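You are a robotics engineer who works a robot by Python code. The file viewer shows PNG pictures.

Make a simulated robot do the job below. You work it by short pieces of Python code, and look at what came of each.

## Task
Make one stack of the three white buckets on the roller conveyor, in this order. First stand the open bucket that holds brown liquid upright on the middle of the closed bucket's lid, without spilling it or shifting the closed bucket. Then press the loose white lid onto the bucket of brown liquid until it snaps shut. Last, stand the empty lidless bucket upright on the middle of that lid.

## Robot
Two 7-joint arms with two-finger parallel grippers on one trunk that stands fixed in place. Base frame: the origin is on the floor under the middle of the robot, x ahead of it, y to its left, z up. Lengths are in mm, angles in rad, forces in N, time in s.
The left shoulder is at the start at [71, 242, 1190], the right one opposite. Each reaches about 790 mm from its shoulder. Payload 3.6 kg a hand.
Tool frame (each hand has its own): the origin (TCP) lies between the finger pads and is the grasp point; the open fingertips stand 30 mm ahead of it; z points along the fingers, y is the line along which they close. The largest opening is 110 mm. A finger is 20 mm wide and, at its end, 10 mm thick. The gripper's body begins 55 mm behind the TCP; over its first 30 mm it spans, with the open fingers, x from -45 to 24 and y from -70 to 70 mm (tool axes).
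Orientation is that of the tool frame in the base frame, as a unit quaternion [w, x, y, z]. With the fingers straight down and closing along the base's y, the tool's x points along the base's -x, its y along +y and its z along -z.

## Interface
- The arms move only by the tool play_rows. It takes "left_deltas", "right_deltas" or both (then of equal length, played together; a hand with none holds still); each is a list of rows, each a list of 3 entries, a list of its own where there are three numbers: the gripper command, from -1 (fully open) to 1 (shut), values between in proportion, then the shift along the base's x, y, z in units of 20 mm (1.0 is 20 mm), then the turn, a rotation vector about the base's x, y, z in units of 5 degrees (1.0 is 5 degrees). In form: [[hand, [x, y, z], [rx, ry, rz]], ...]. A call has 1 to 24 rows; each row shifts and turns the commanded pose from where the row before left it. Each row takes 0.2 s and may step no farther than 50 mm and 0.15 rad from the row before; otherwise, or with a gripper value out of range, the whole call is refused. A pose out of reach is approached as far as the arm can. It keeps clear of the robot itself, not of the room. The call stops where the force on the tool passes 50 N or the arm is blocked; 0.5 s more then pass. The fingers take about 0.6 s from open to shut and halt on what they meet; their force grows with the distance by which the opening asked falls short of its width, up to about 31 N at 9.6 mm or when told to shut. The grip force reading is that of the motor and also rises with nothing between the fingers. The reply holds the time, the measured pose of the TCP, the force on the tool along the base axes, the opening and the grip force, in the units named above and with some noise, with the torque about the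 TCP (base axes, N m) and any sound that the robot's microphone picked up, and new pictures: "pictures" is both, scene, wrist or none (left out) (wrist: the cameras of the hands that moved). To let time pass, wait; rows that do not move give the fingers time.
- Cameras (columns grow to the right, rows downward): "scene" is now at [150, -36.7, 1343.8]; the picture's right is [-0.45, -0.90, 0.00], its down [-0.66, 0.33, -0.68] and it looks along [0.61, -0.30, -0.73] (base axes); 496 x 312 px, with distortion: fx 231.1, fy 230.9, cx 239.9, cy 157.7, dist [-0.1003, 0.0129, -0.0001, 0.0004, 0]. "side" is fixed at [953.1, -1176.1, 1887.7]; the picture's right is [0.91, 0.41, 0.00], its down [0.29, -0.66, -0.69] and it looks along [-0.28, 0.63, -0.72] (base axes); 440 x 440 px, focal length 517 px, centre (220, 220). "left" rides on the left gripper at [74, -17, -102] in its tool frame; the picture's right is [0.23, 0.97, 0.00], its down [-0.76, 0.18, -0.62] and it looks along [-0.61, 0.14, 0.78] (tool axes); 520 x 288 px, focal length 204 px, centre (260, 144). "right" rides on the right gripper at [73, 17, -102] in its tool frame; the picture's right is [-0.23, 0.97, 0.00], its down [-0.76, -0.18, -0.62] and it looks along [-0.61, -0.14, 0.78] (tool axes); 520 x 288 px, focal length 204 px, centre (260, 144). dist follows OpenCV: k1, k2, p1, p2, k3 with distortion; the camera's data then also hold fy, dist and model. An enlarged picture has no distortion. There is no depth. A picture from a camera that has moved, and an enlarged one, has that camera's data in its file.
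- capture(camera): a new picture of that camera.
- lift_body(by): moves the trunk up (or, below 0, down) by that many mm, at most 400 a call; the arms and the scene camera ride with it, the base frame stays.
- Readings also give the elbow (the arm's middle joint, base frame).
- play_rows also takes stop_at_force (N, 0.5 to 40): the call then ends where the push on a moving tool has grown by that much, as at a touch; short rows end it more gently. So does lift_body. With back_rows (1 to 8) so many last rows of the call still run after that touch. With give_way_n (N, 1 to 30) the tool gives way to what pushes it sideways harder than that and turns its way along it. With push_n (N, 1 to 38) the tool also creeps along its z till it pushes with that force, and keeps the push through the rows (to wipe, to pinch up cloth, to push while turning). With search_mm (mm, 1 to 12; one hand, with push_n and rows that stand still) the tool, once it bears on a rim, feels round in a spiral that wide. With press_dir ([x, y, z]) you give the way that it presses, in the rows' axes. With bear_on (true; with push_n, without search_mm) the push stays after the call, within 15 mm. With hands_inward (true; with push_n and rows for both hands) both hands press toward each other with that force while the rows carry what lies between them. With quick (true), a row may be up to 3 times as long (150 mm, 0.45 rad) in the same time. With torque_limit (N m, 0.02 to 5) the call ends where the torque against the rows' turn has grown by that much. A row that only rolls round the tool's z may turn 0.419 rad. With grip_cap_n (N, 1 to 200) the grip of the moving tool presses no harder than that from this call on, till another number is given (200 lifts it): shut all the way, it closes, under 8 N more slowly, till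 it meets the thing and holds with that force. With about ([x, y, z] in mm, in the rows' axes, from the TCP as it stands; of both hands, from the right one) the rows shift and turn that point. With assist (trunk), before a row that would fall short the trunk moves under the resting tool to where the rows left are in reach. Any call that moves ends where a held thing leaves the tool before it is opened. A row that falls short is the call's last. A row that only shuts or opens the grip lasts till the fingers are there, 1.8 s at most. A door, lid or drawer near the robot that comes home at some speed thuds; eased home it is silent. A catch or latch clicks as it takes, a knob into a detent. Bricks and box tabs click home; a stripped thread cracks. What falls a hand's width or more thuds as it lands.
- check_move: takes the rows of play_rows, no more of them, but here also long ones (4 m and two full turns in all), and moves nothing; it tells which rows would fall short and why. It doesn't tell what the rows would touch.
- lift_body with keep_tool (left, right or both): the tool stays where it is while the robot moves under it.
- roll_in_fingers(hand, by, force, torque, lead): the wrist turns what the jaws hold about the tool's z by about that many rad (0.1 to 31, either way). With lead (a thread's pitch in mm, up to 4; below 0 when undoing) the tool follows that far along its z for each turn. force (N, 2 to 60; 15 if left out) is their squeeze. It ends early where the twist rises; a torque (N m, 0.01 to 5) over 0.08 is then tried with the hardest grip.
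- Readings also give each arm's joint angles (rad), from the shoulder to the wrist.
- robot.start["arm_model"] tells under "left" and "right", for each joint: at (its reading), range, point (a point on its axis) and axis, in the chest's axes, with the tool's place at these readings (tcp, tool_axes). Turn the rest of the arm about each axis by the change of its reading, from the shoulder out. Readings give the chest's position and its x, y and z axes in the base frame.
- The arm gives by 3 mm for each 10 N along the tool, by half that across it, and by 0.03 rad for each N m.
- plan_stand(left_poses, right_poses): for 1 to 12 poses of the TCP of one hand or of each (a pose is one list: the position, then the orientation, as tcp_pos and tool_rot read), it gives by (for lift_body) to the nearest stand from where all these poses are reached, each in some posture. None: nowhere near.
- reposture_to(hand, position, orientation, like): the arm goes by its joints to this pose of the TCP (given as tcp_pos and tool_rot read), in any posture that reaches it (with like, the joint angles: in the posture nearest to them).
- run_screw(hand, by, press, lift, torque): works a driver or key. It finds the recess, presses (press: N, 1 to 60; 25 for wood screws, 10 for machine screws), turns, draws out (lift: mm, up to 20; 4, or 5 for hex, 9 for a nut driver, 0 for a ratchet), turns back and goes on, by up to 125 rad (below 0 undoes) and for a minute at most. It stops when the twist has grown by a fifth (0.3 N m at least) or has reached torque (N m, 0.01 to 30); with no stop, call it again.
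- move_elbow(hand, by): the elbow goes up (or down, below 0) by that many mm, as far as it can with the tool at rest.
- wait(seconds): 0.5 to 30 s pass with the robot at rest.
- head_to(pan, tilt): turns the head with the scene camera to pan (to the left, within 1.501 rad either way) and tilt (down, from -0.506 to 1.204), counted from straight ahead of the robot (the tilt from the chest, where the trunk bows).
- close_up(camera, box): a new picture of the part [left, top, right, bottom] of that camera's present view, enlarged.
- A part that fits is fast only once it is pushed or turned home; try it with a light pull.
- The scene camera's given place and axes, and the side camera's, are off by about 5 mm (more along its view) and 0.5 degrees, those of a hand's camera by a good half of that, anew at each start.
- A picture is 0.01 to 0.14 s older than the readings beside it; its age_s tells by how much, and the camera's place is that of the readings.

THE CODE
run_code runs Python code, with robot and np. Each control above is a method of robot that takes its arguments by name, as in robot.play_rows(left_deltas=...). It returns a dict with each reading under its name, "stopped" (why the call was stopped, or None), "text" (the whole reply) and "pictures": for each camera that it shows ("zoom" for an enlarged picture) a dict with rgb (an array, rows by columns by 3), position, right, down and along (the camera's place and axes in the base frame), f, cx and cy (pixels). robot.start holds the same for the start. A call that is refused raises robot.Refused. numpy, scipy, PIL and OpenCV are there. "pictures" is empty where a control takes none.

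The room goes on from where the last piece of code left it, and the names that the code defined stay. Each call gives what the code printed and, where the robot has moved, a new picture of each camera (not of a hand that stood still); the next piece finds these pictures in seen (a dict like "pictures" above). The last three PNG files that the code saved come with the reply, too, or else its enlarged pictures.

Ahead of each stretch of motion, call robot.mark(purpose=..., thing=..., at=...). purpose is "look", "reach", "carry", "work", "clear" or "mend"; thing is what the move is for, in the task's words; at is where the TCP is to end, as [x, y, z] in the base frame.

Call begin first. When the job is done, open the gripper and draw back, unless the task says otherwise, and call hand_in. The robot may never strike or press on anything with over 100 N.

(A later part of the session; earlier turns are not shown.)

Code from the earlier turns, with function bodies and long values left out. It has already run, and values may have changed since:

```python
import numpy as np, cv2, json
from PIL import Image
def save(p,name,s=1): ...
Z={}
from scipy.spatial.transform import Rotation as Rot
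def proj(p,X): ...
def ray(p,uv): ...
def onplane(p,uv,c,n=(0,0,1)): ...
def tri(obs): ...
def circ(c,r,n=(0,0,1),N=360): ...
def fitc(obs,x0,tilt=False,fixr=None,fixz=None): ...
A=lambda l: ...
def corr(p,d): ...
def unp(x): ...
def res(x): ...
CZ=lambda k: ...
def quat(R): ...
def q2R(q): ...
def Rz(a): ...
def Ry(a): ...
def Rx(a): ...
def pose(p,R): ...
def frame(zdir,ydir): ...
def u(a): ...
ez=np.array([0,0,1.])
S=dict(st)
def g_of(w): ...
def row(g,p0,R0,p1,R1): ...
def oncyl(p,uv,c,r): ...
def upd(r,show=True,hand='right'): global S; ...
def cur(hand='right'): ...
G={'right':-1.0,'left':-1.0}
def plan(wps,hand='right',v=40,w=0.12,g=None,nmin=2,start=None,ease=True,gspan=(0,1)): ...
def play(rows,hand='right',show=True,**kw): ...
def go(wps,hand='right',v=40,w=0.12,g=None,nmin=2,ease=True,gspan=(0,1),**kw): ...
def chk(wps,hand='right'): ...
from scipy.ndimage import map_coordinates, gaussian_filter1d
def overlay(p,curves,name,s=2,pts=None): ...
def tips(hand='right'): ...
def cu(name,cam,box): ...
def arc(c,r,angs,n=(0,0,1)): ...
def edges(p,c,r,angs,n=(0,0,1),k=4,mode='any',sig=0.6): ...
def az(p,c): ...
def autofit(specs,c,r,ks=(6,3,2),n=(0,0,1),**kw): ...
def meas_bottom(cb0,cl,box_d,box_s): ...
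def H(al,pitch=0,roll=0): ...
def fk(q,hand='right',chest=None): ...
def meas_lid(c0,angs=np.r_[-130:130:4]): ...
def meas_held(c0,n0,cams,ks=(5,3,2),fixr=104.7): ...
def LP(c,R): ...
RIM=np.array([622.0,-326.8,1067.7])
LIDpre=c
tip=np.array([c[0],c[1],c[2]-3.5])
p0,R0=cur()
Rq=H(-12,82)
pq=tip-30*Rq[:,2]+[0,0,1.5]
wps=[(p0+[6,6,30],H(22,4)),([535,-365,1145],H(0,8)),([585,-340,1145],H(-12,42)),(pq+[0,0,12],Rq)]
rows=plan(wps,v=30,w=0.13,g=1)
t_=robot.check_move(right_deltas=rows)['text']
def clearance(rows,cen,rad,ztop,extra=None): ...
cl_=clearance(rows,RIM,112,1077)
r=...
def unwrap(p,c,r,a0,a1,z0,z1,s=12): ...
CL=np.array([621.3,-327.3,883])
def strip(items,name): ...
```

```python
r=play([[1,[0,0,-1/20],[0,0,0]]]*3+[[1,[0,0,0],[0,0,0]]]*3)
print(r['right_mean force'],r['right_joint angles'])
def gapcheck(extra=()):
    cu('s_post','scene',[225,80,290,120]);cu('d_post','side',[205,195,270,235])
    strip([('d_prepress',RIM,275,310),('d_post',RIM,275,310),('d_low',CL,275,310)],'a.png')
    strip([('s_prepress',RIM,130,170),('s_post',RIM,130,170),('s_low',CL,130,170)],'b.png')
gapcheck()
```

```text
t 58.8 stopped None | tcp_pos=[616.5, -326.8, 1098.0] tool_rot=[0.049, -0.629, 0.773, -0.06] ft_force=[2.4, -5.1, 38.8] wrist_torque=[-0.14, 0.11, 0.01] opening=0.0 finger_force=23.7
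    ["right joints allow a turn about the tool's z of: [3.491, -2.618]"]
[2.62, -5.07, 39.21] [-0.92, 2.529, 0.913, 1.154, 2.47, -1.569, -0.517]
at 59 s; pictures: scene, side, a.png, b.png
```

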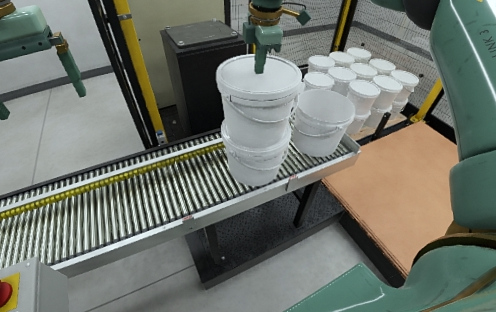

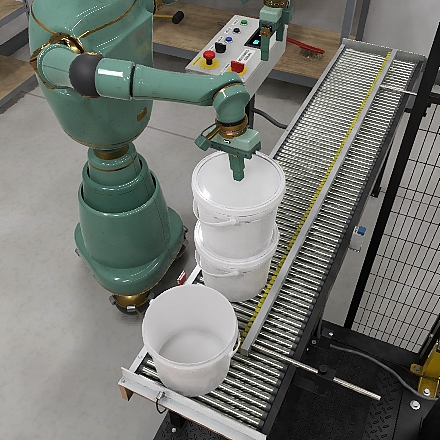

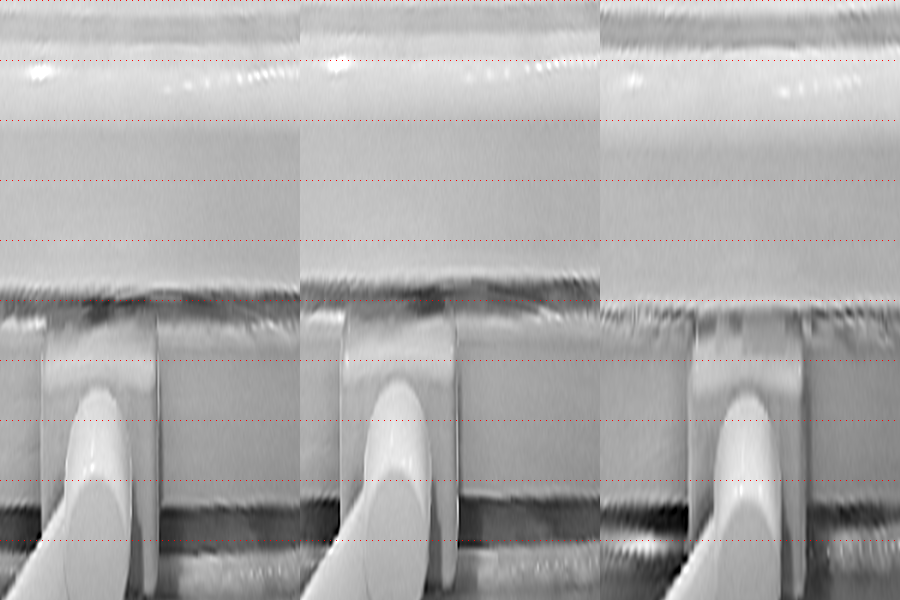

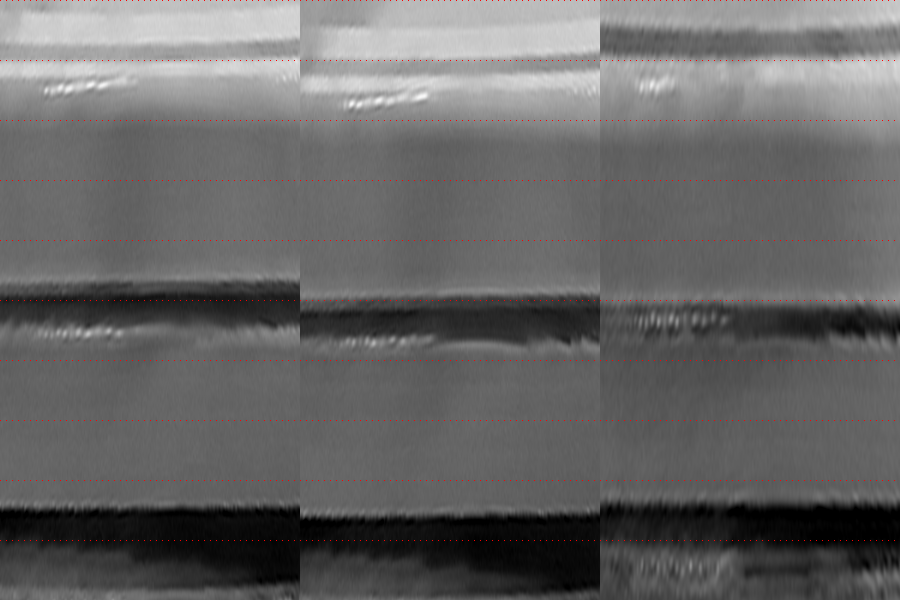

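```python
for i in range(3):
    F=np.array(S['right_mean force'])
    dz=min(3,(46.5-F[2])/2.5)
    if dz<0.4:break
    d=np.array([F[0]*0.25,F[1]*0.3,-dz])
    r=play([[1,[float(v) for v in d/40],[0,0,0]]]*2+[[1,[0,0,0],[0,0,0]]]*3)
    print(r['right_mean force'])
    if r['stopped'] or 'sound' in r['text'] or 'click' in r['text']:break
gapcheck()
```

```text
t 59.9 stopped None | tcp_pos=[616.4, -326.8, 1098.0] tool_rot=[0.051, -0.628, 0.774, -0.06] ft_force=[3.2, -3.1, 44.4] wrist_torque=[-0.13, 0.16, 0.0] opening=0.0 finger_force=24.2
    ["right joints allow a turn about the tool's z of: [3.491, -2.618]"]
[2.12, -3.64, 44.12]
t 61.0 stopped None | tcp_pos=[616.4, -326.9, 1097.9] tool_rot=[0.052, -0.629, 0.773, -0.058] ft_force=[1.5, -2.3, 44.8] wrist_torque=[-0.05, 0.16, 0.0] opening=0.0 finger_force=23.9
    ["right joints allow a turn about the tool's z of: [3.491, -2.618]"]
[1.1, -1.16, 45.07]
t 62.1 stopped None | tcp_pos=[616.4, -327.1, 1097.9] tool_rot=[0.052, -0.629, 0.773, -0.057] ft_force=[0.9, -0.1, 46.2] wrist_torque=[-0.04, 0.2, -0.04] opening=0.0 finger_force=24.3
    ["right joints allow a turn about the tool's z of: [3.491, -2.618]"]
[-0.18, 0.25, 46.81]
at 62 s; pictures: scene, side, a.png, b.png
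```

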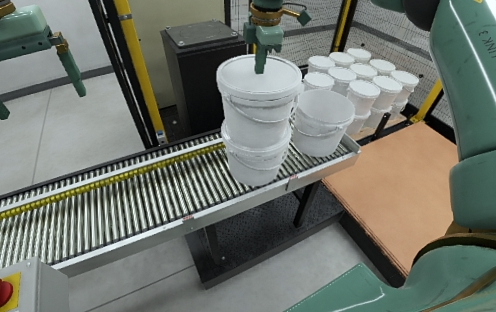

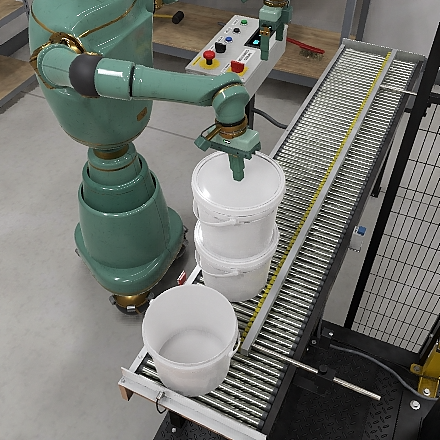

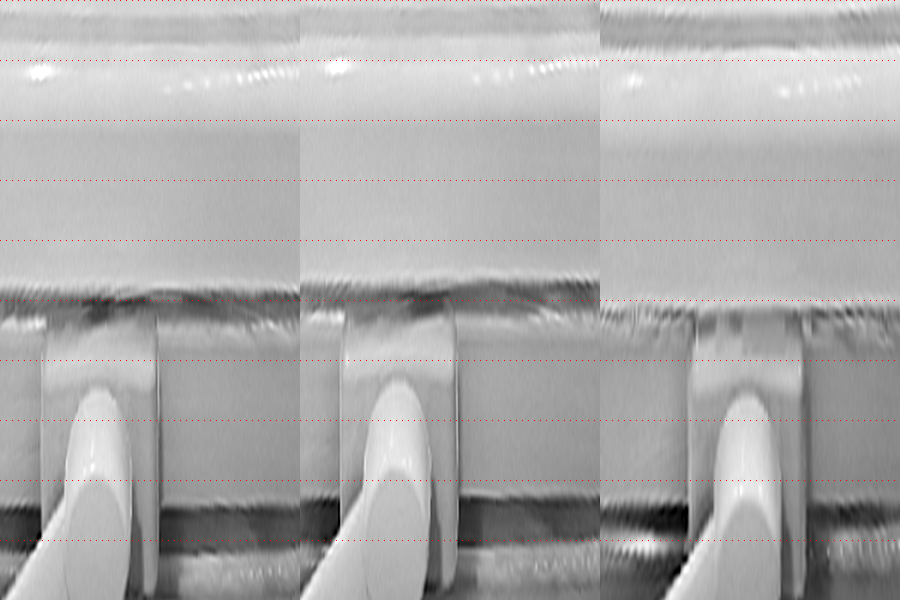

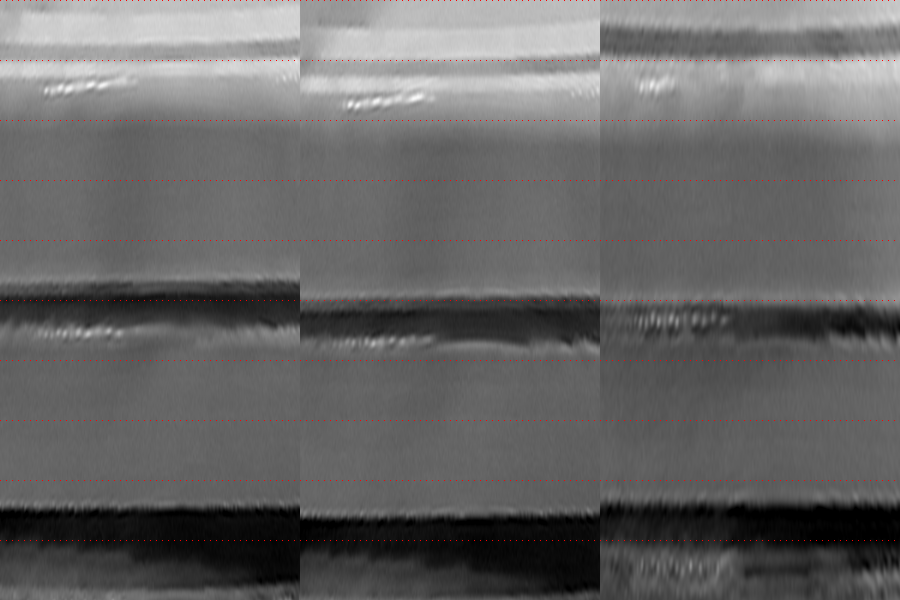

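```python
Rr=H(-25,84)
LC=np.array([621.2,-325.8,0])
pr_=LC+102*u(155)-30*Rr[:,2];pr_[2]=1097.6
robot.mark(purpose='reach',thing='loose white lid',at=[float(v) for v in pr_])
play([[1,[0,0,a/20],[0,0,0]] for a in (6,10,11,9)])
p0,R0=cur()
wps=[([(p0[0]+pr_[0])/2,(p0[1]+pr_[1])/2,1122],H(-19,83)),(pr_+[0,0,14],Rr),(pr_+[0,0,4],Rr)]
print(chk(wps+[(pr_,Rr)]))
if p0[2]>1102:
    r=go(wps,v=22,g=g_of(30));print(r['right_joint angles'])
cu('r_x','right',[180,20,360,170]);overlay(Z['r_x'],[],'c.png',2)
c,n=meas_held(LIDpre,ez,[('s','scene',np.r_[70:135:4,180:225:4]),('d','side',np.r_[-150:20:4])])
print(pr_)
```

```text
t 63.4 stopped None | tcp_pos=[620.3, -330.4, 1110.1] tool_rot=[0.045, -0.63, 0.774, -0.053] ft_force=[0.6, -0.3, 0.2] wrist_torque=[0.0, 0.03, -0.02] opening=0.0 finger_force=24.1
    ["right joints allow a turn about the tool's z of: [3.491, -2.618]"]
every row is in reach
t 65.3 stopped None | tcp_pos=[525.3, -280.1, 1100.9] tool_rot=[0.027, -0.536, 0.843, -0.044] ft_force=[0.3, 0.0, -0.2] wrist_torque=[0.0, -0.01, 0.0] opening=29.8 finger_force=0.1
    ["right joints allow a turn about the tool's z of: [3.142, -3.316]"]
[-0.705, 2.421, 0.836, 1.66, 2.445, -1.55, 0.028]
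held [ 621.4 -326.9 1074.6] 104.7 [0.003 0.003 1.   ] 0.32
[ 525.915 -281.368 1097.6  ]
at 65 s; pictures: scene, right, left, side, c.png, a.png, b.png
```

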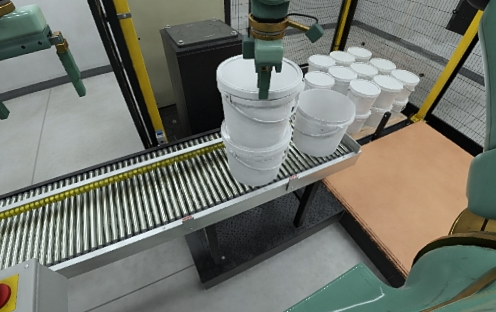

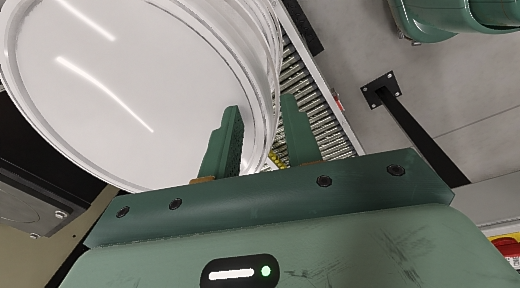

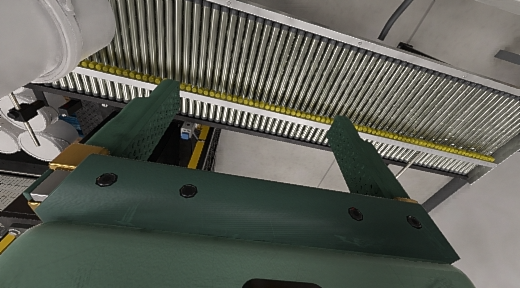

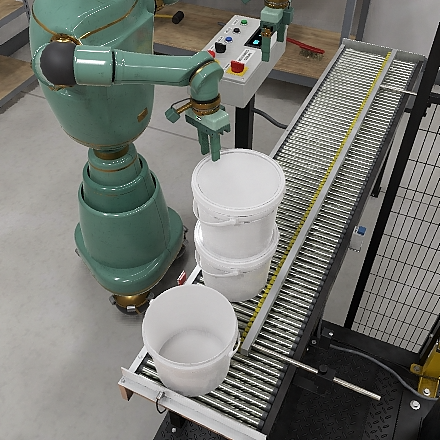

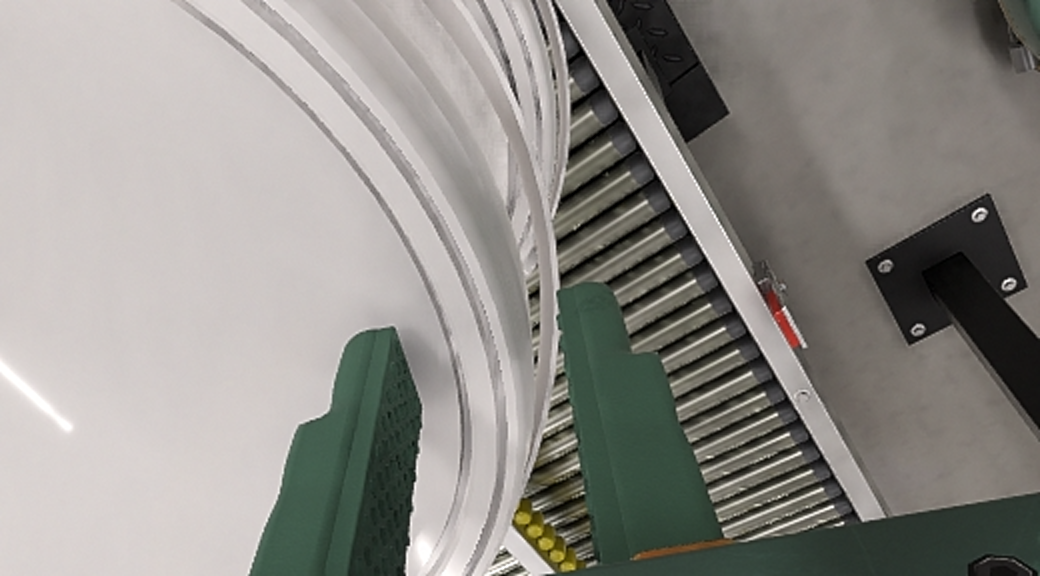

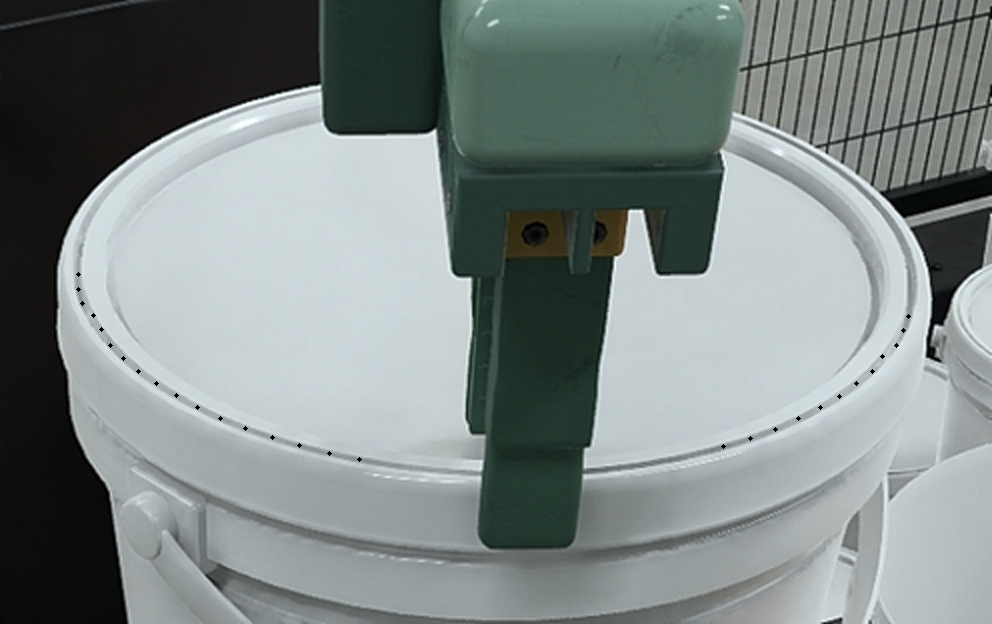

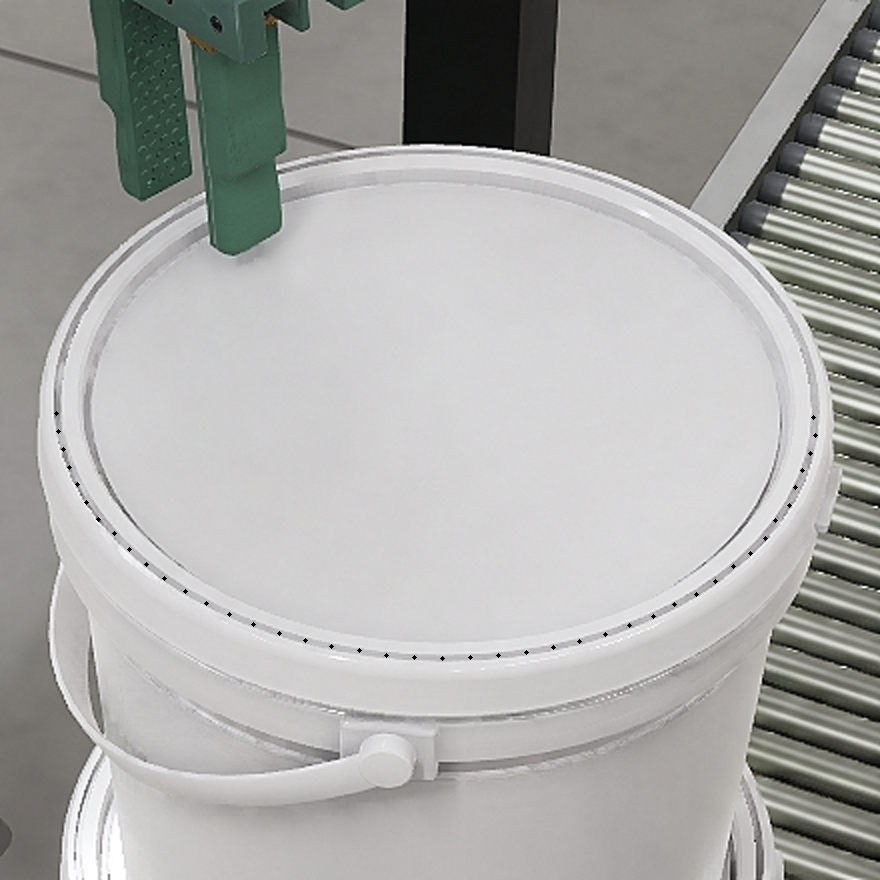

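```python
g=G['right'];d=2.2*u(-25)
robot.mark(purpose='work',thing='loose white lid',at=[float(v) for v in pr_+[0,0,3]])
r=play([[g,[d[0]/20,d[1]/20,-1.5/20],[0,0,0]]]+[[g,[0,0,-1/20],[0,0,0]]]*2,stop_at_force=3)
r=play([[1,[0,0,0],[0,0,0]]]*4,grip_cap_n=15);print(r['right_mean force'])
cu('r_x','right',[180,20,360,170]);overlay(Z['r_x'],[],'c.png',2)
cu('s_pull0','scene',[215,70,305,125]);cu('d_pull0','side',[185,140,295,260]);save(Z['s_pull0'],'a.png',2);save(Z['d_pull0'],'b.png',2)
```

```text
t 66.2 stopped None | tcp_pos=[527.2, -281.3, 1097.2] tool_rot=[0.028, -0.536, 0.843, -0.043] ft_force=[0.0, -0.2, -0.1] wrist_torque=[0.02, 0.0, -0.03] opening=29.8 finger_force=0.0
    ["right joints allow a turn about the tool's z of: [3.142, -3.316]"]
t 68.0 stopped None | tcp_pos=[526.4, -281.0, 1098.5] tool_rot=[0.028, -0.538, 0.841, -0.044] ft_force=[-2.0, -0.1, 0.4] wrist_torque=[-0.02, 0.04, 0.03] opening=10.0 finger_force=15.0
    ["right joints allow a turn about the tool's z of: [3.142, -3.316]"]
[-0.75, 0.59, 0.7]
at 68 s; pictures: scene, right, side, c.png, a.png, b.png
```

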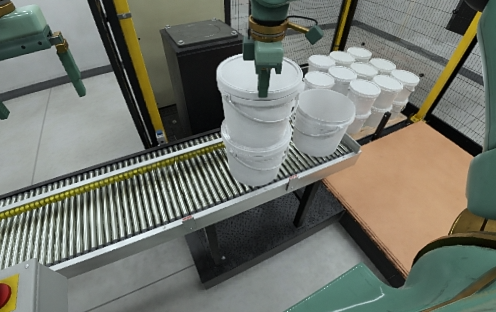

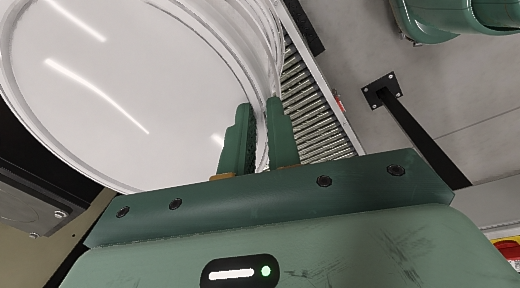

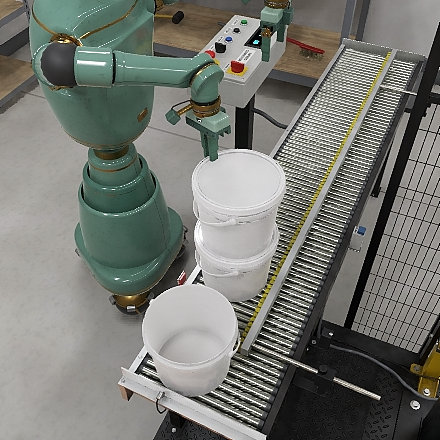

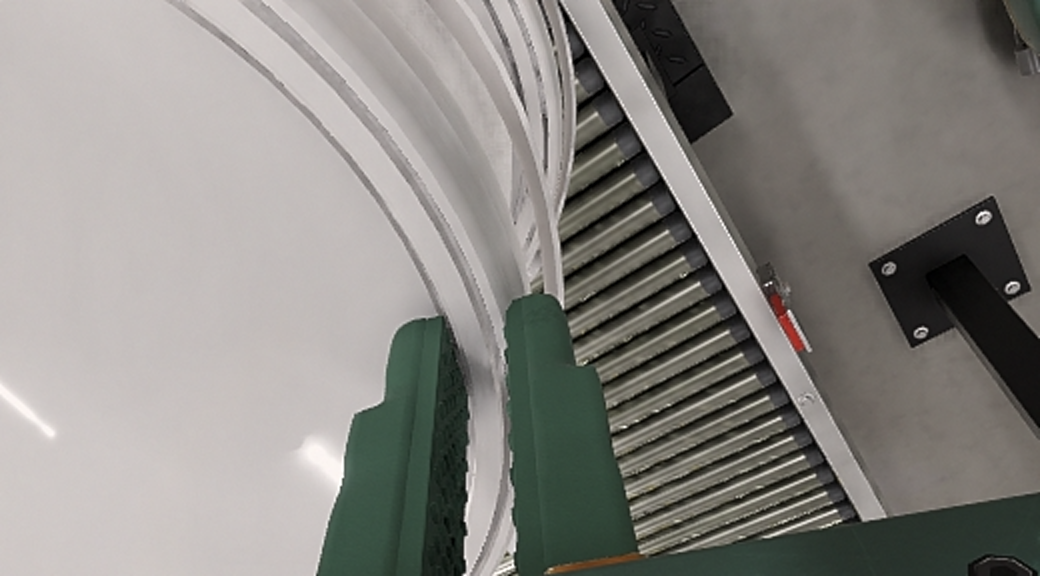

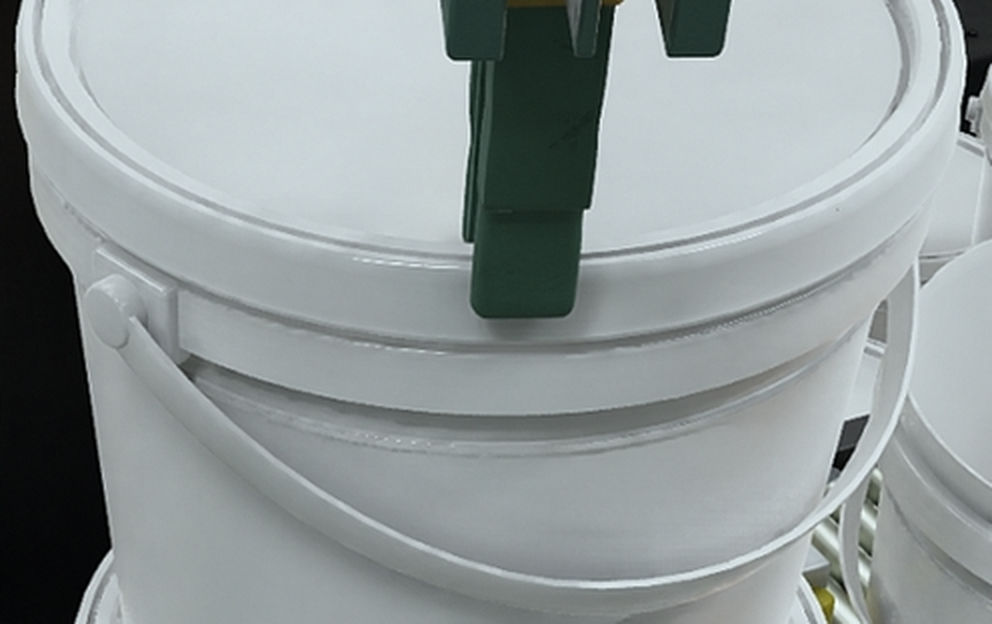

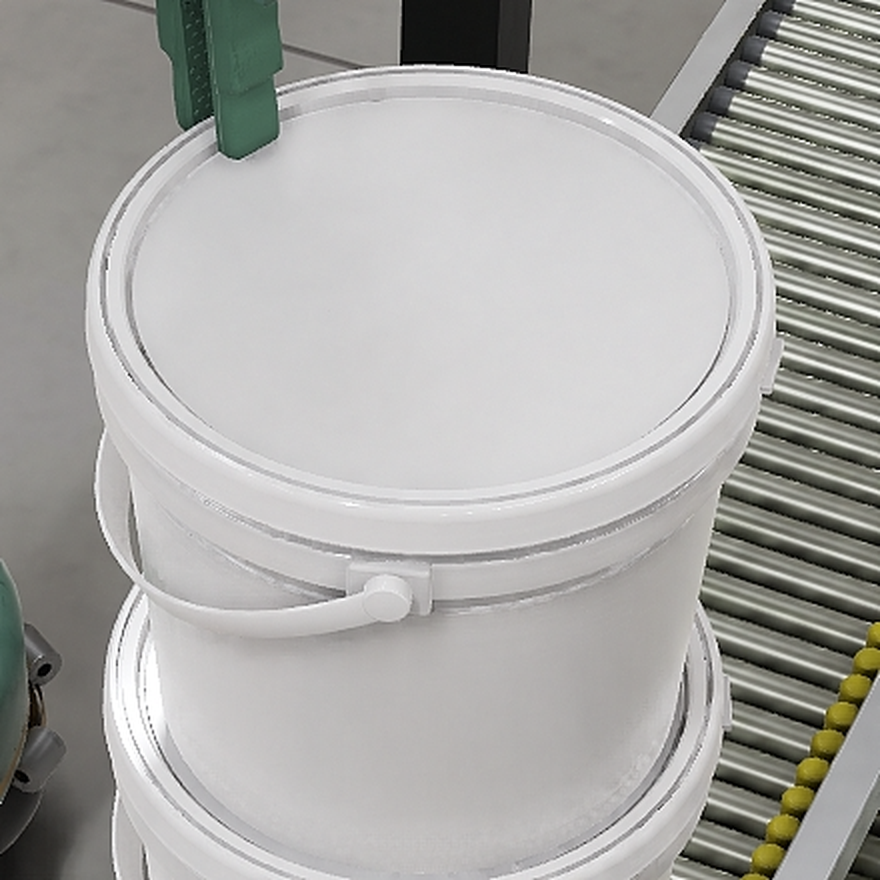

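```python
r=play([[1,[0,0,1/20],[0,0,0]]]*3+[[1,[0,0,0],[0,0,0]]]*3);print(r.get('right_mean force'))
cu('s_pull1','scene',[215,70,305,125]);cu('d_pull1','side',[185,140,295,260]);save(Z['s_pull1'],'a.png',2);save(Z['d_pull1'],'b.png',2)
strip([('s_pull0',RIM,125,185),('s_pull1',RIM,125,185),('s_low',CL,130,170)],'c.png')
```

```text
t 69.3 stopped None | tcp_pos=[527.0, -281.1, 1098.9] tool_rot=[0.028, -0.537, 0.842, -0.044] ft_force=[0.4, -0.2, -0.6] wrist_torque=[0.02, 0.03, 0.0] opening=10.0 finger_force=14.4
    ["right joints allow a turn about the tool's z of: [3.142, -3.316]"]
[0.28, 0.1, -0.5]
at 69 s; pictures: scene, side, a.png, b.png, c.png
```

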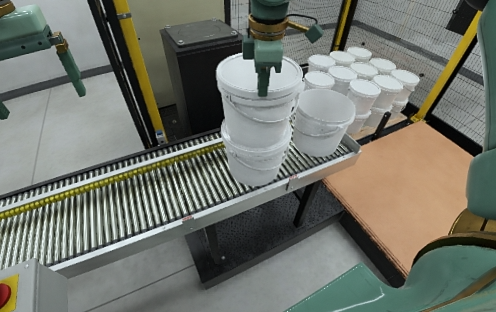

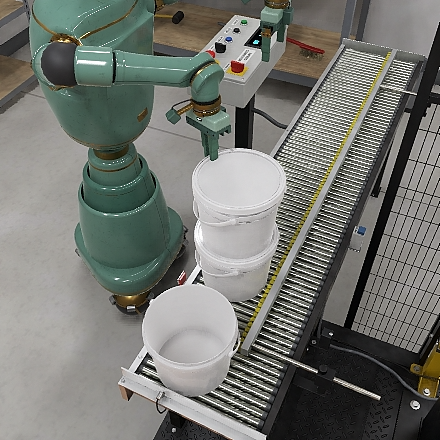

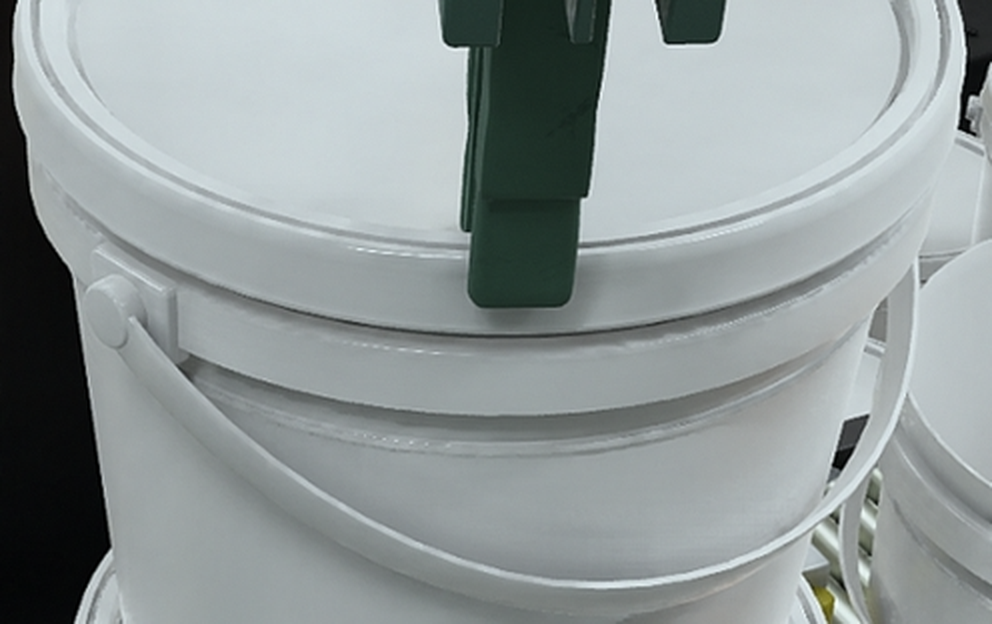

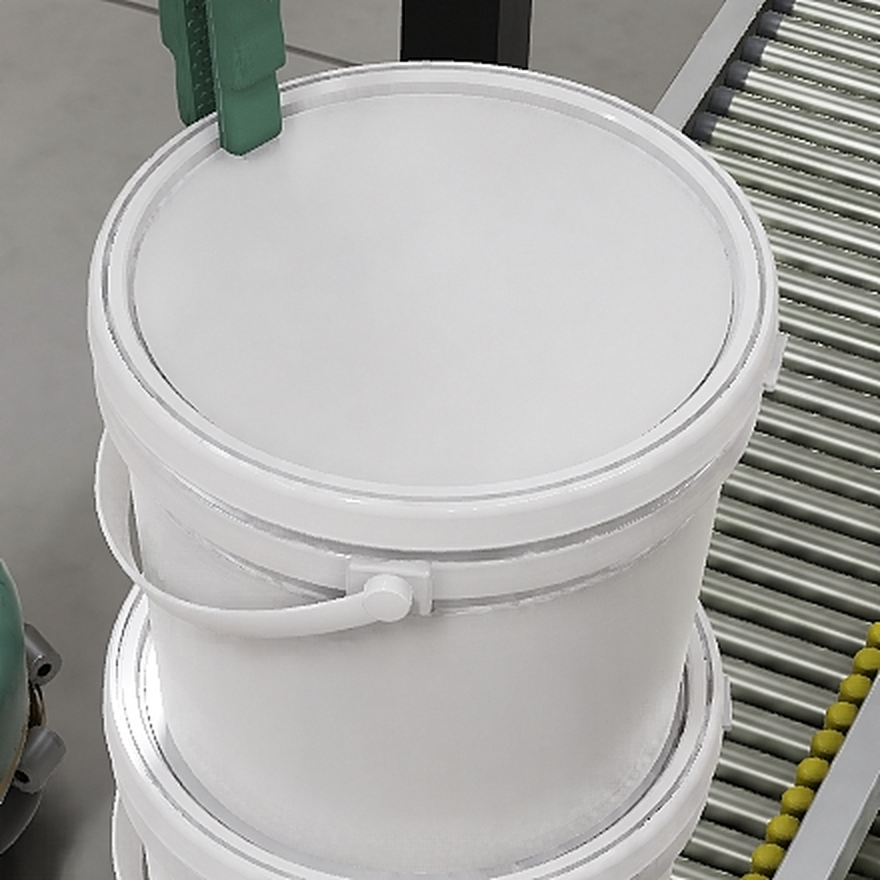

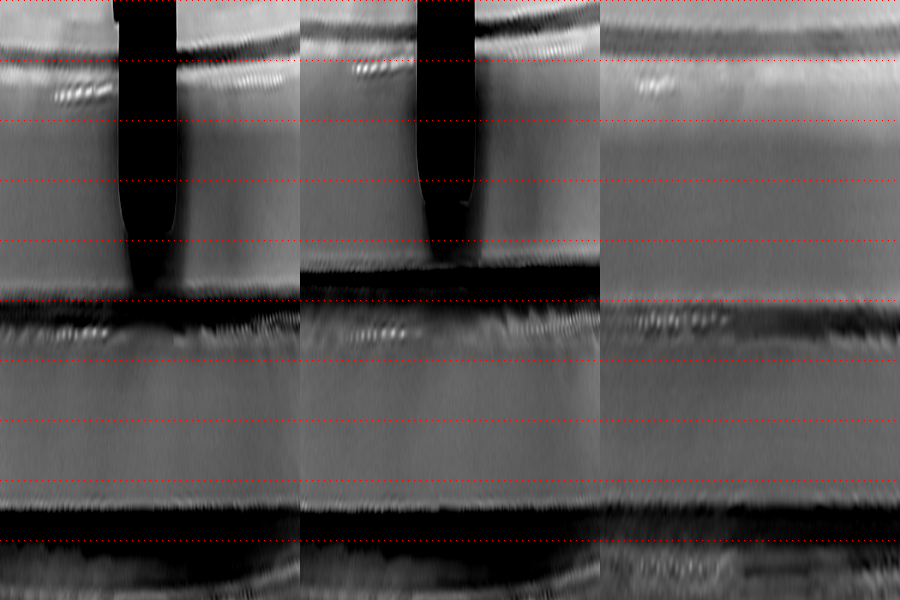

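```python
p0,R0=cur();p_seat=p0.copy()
robot.mark(purpose='mend',thing='loose white lid',at=[float(v) for v in p0+[0,0,34]])
r=play([[1,[0,0,a/20],[0,0,0]] for a in (2,3,4,5,6,6,5,3)],grip_cap_n=18,stop_at_force=4)
p,R=cur()
cu('s_x','scene',[205,35,315,125]);save(Z['s_x'],'c.png',2)
c,n=meas_held(np.array([621.7,-326.6,1076])+p-p0,ez,[('s','scene',np.r_[70:135:4,180:225:4]),('d','side',np.r_[-150:20:4])],ks=(7,4,3,2))
```

```text
t 71.4 stopped None | tcp_pos=[527.2, -281.3, 1134.8] tool_rot=[0.027, -0.537, 0.842, -0.043] ft_force=[-0.2, 0.3, -0.7] wrist_torque=[0.06, 0.04, 0.01] opening=10.0 finger_force=16.9
    ["right joints allow a turn about the tool's z of: [3.142, -3.316]"]
held [ 623.1 -327.6 1112.1] 104.7 [-0.008  0.012  1.   ] 0.35
at 71 s; pictures: scene, right, side, c.png, a.png, b.png
```

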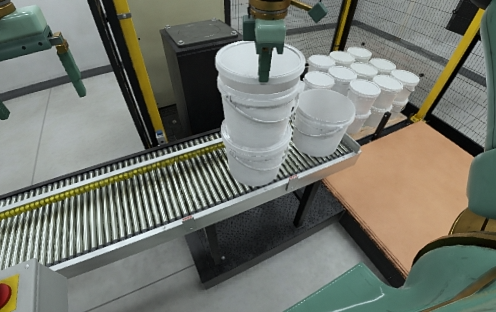

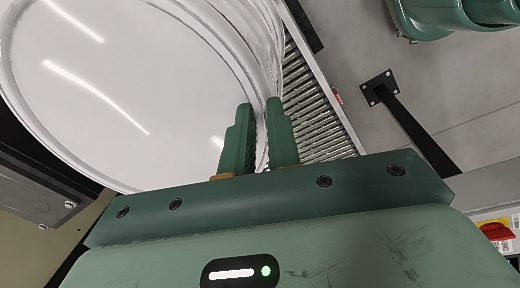

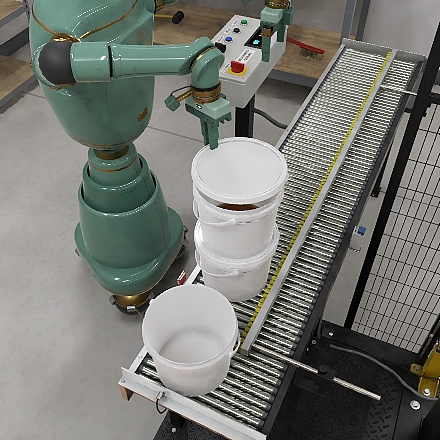

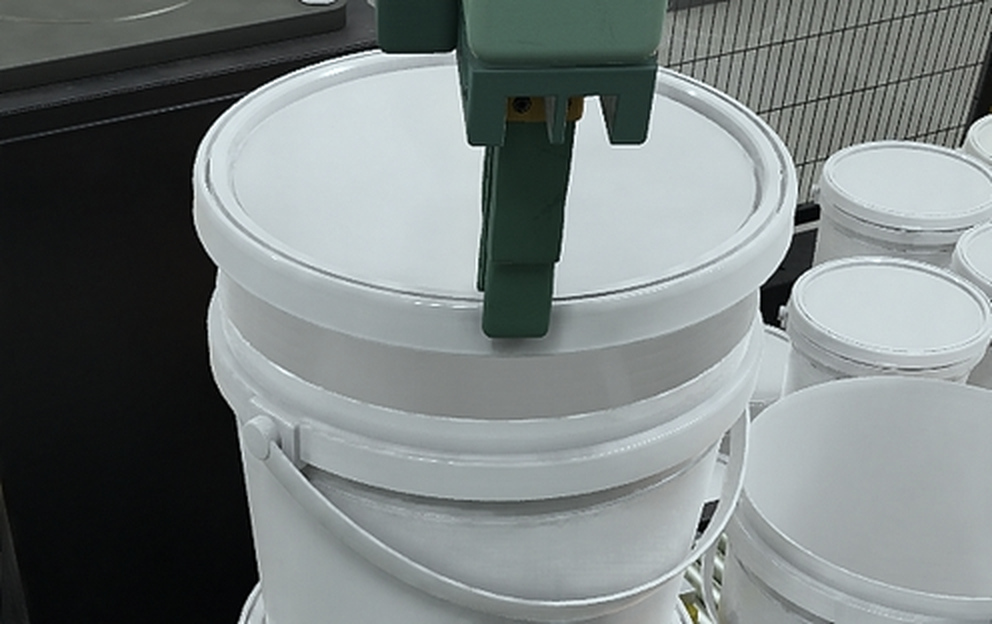

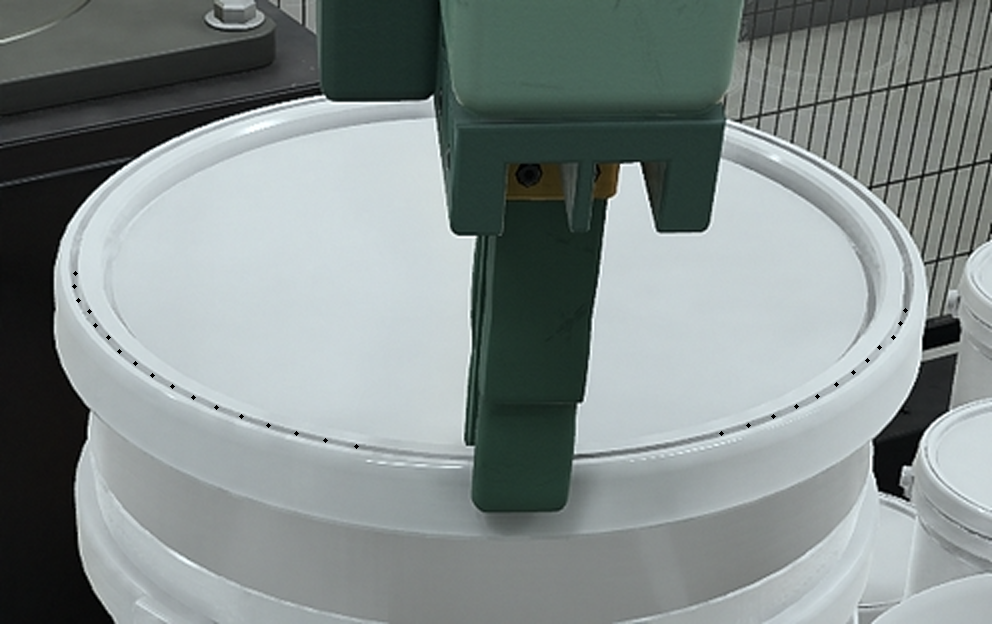

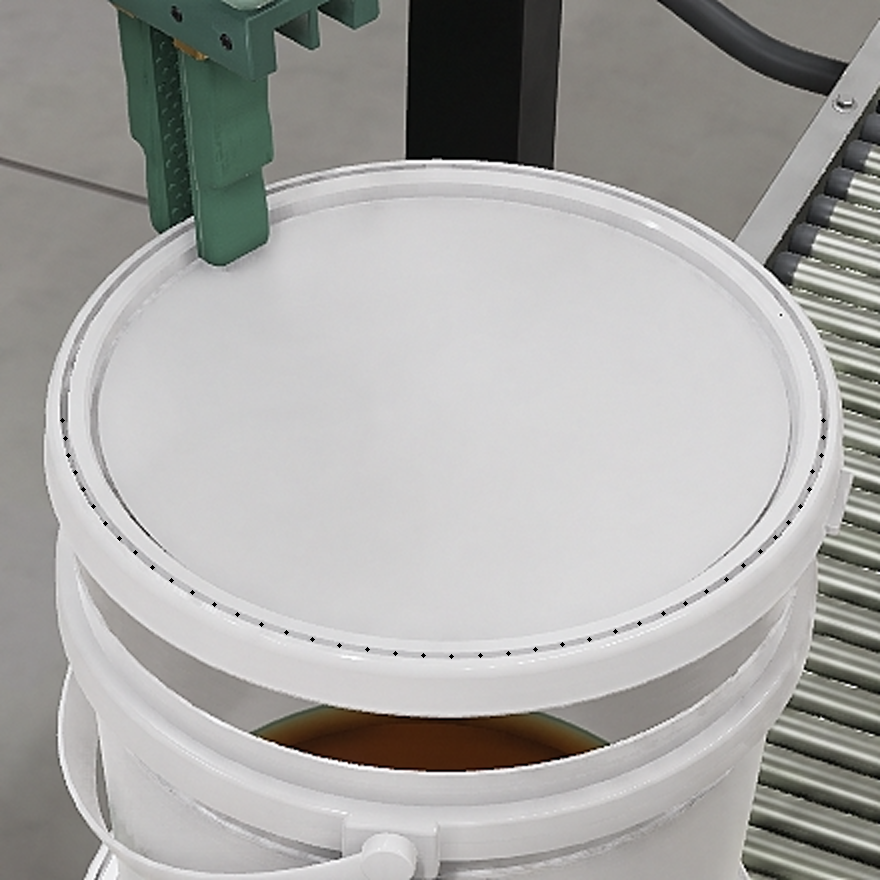

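```python
def meas_rim_near():
    pdh,psh=CZ('d_held'),CZ('s_x')
    o_d=edges(pdh,RIM,102.7,np.r_[228:335:3],k=3,mode='rise');o_s=edges(psh,RIM,102.7,np.r_[95:205:3],k=3,mode='rise')
    f=fitc([(pdh,o_d),(psh,o_s)],[*RIM,103]);print('rim near edges',f);return f[0]
rim2=meas_rim_near()
p,R=cur();lid_t=R.T@(c-p);lid_n=R.T@n
dR=Rot.from_rotvec(np.cross(n,[0.002,0,1])*0.85).as_matrix()
Rl=dR@R
tg=np.array([rim2[0],rim2[1],1089.])
robot.mark(purpose='mend',thing='loose white lid',at=[float(v) for v in p_seat-[0,0,3]])
go([(tg-Rl@lid_t,Rl)],v=7)
p,R=cur()
c,n=meas_held(p+R@lid_t,R@lid_n,[('s','scene',np.r_[70:135:4,180:225:4]),('d','side',np.r_[-150:20:4])])
```

```text
rim near edges (array([ 622. , -326.4, 1067.4]), np.float64(102.8), array([0., 0., 1.]), 0.13)
t 72.8 stopped None | tcp_pos=[525.8, -279.7, 1111.6] tool_rot=[0.024, -0.536, 0.843, -0.039] ft_force=[0.1, 0.8, -0.1] wrist_torque=[0.02, 0.04, 0.02] opening=10.0 finger_force=17.4
    ["right joints allow a turn about the tool's z of: [3.142, -3.316]"]
held [ 621.3 -325.4 1089. ] 104.7 [0.    0.007 1.   ] 0.32
at 73 s; pictures: scene, right, side, a.png, b.png
```

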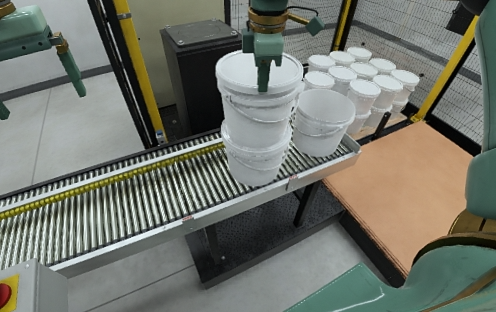

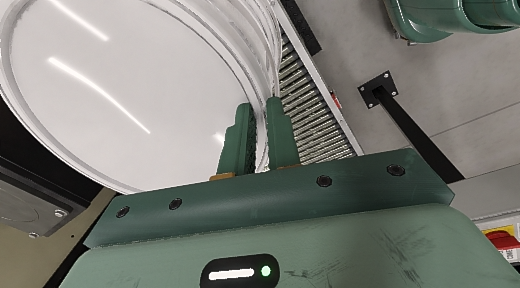

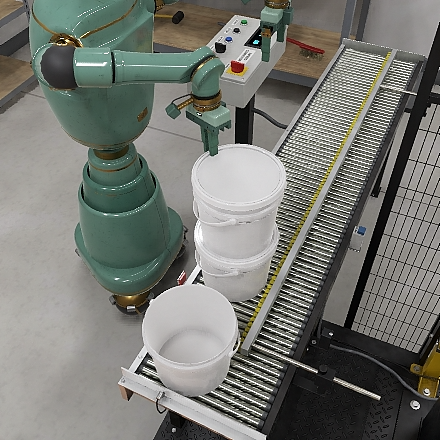

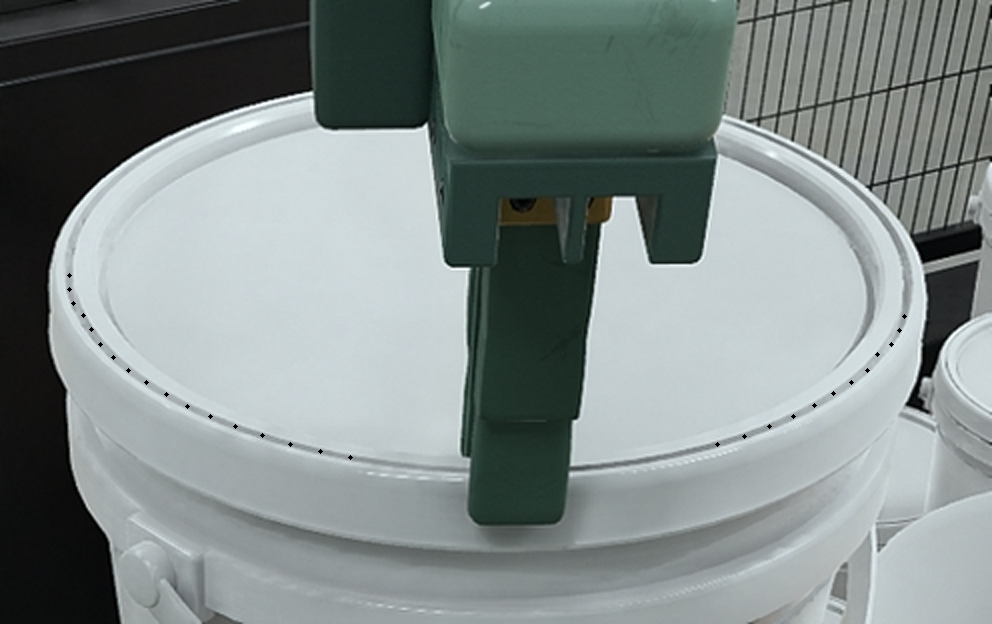

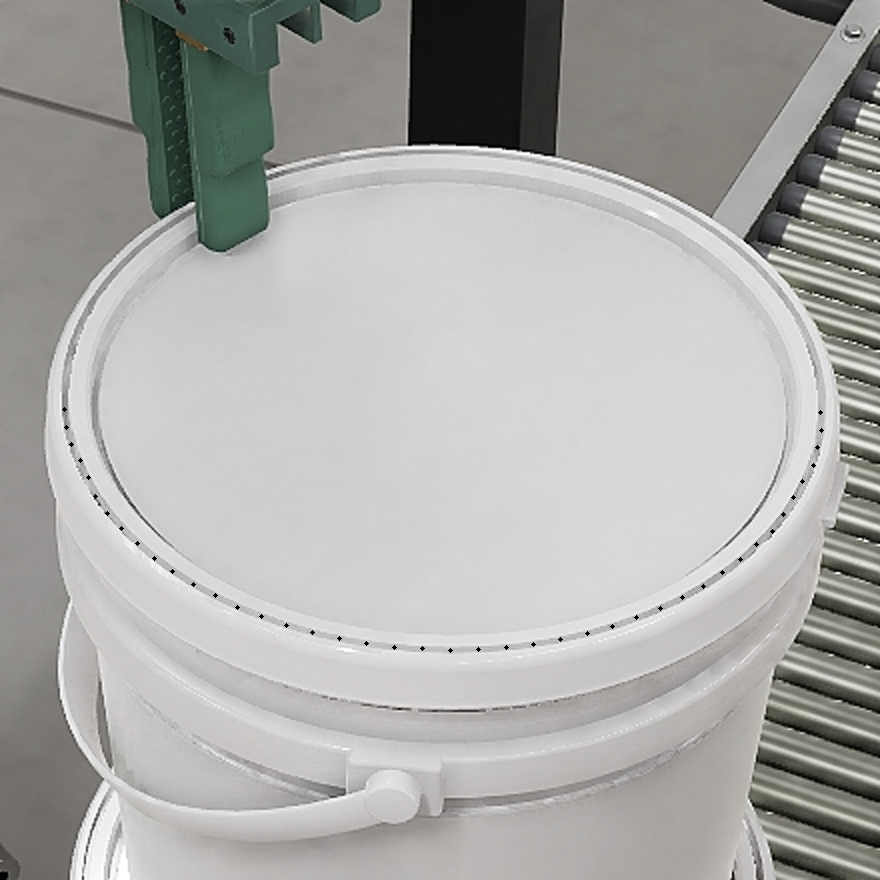

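```python
rows=[[1,[0.5/20,-0.8/20,-2/20],[0,0,0]]]+[[1,[0,0,-2/20],[0,0,0]]]*5+[[1,[0,0,-1/20],[0,0,0]]]*4
r=play(rows,stop_at_force=6)
c,n=meas_held(np.array([622,-326.4,1075.]),ez,[('s','scene',np.r_[70:135:4,180:225:4]),('d','side',np.r_[-150:20:4])])
cu('s_pull1','scene',[215,70,305,125]);strip([('s_pull0',RIM,125,185),('s_pull1',RIM,125,185),('s_low',CL,130,170)],'c.png')
```

```text
t 75.1 stopped None | tcp_pos=[527.1, -281.5, 1097.7] tool_rot=[0.025, -0.536, 0.843, -0.04] ft_force=[0.1, 0.2, 1.5] wrist_torque=[-0.01, -0.04, 0.01] opening=10.0 finger_force=17.0
    ["right joints allow a turn about the tool's z of: [3.142, -3.316]"]
held [ 621.8 -326.5 1075.1] 104.7 [-0.005  0.009  1.   ] 0.33
at 75 s; pictures: scene, right, side, a.png, b.png, c.png
```

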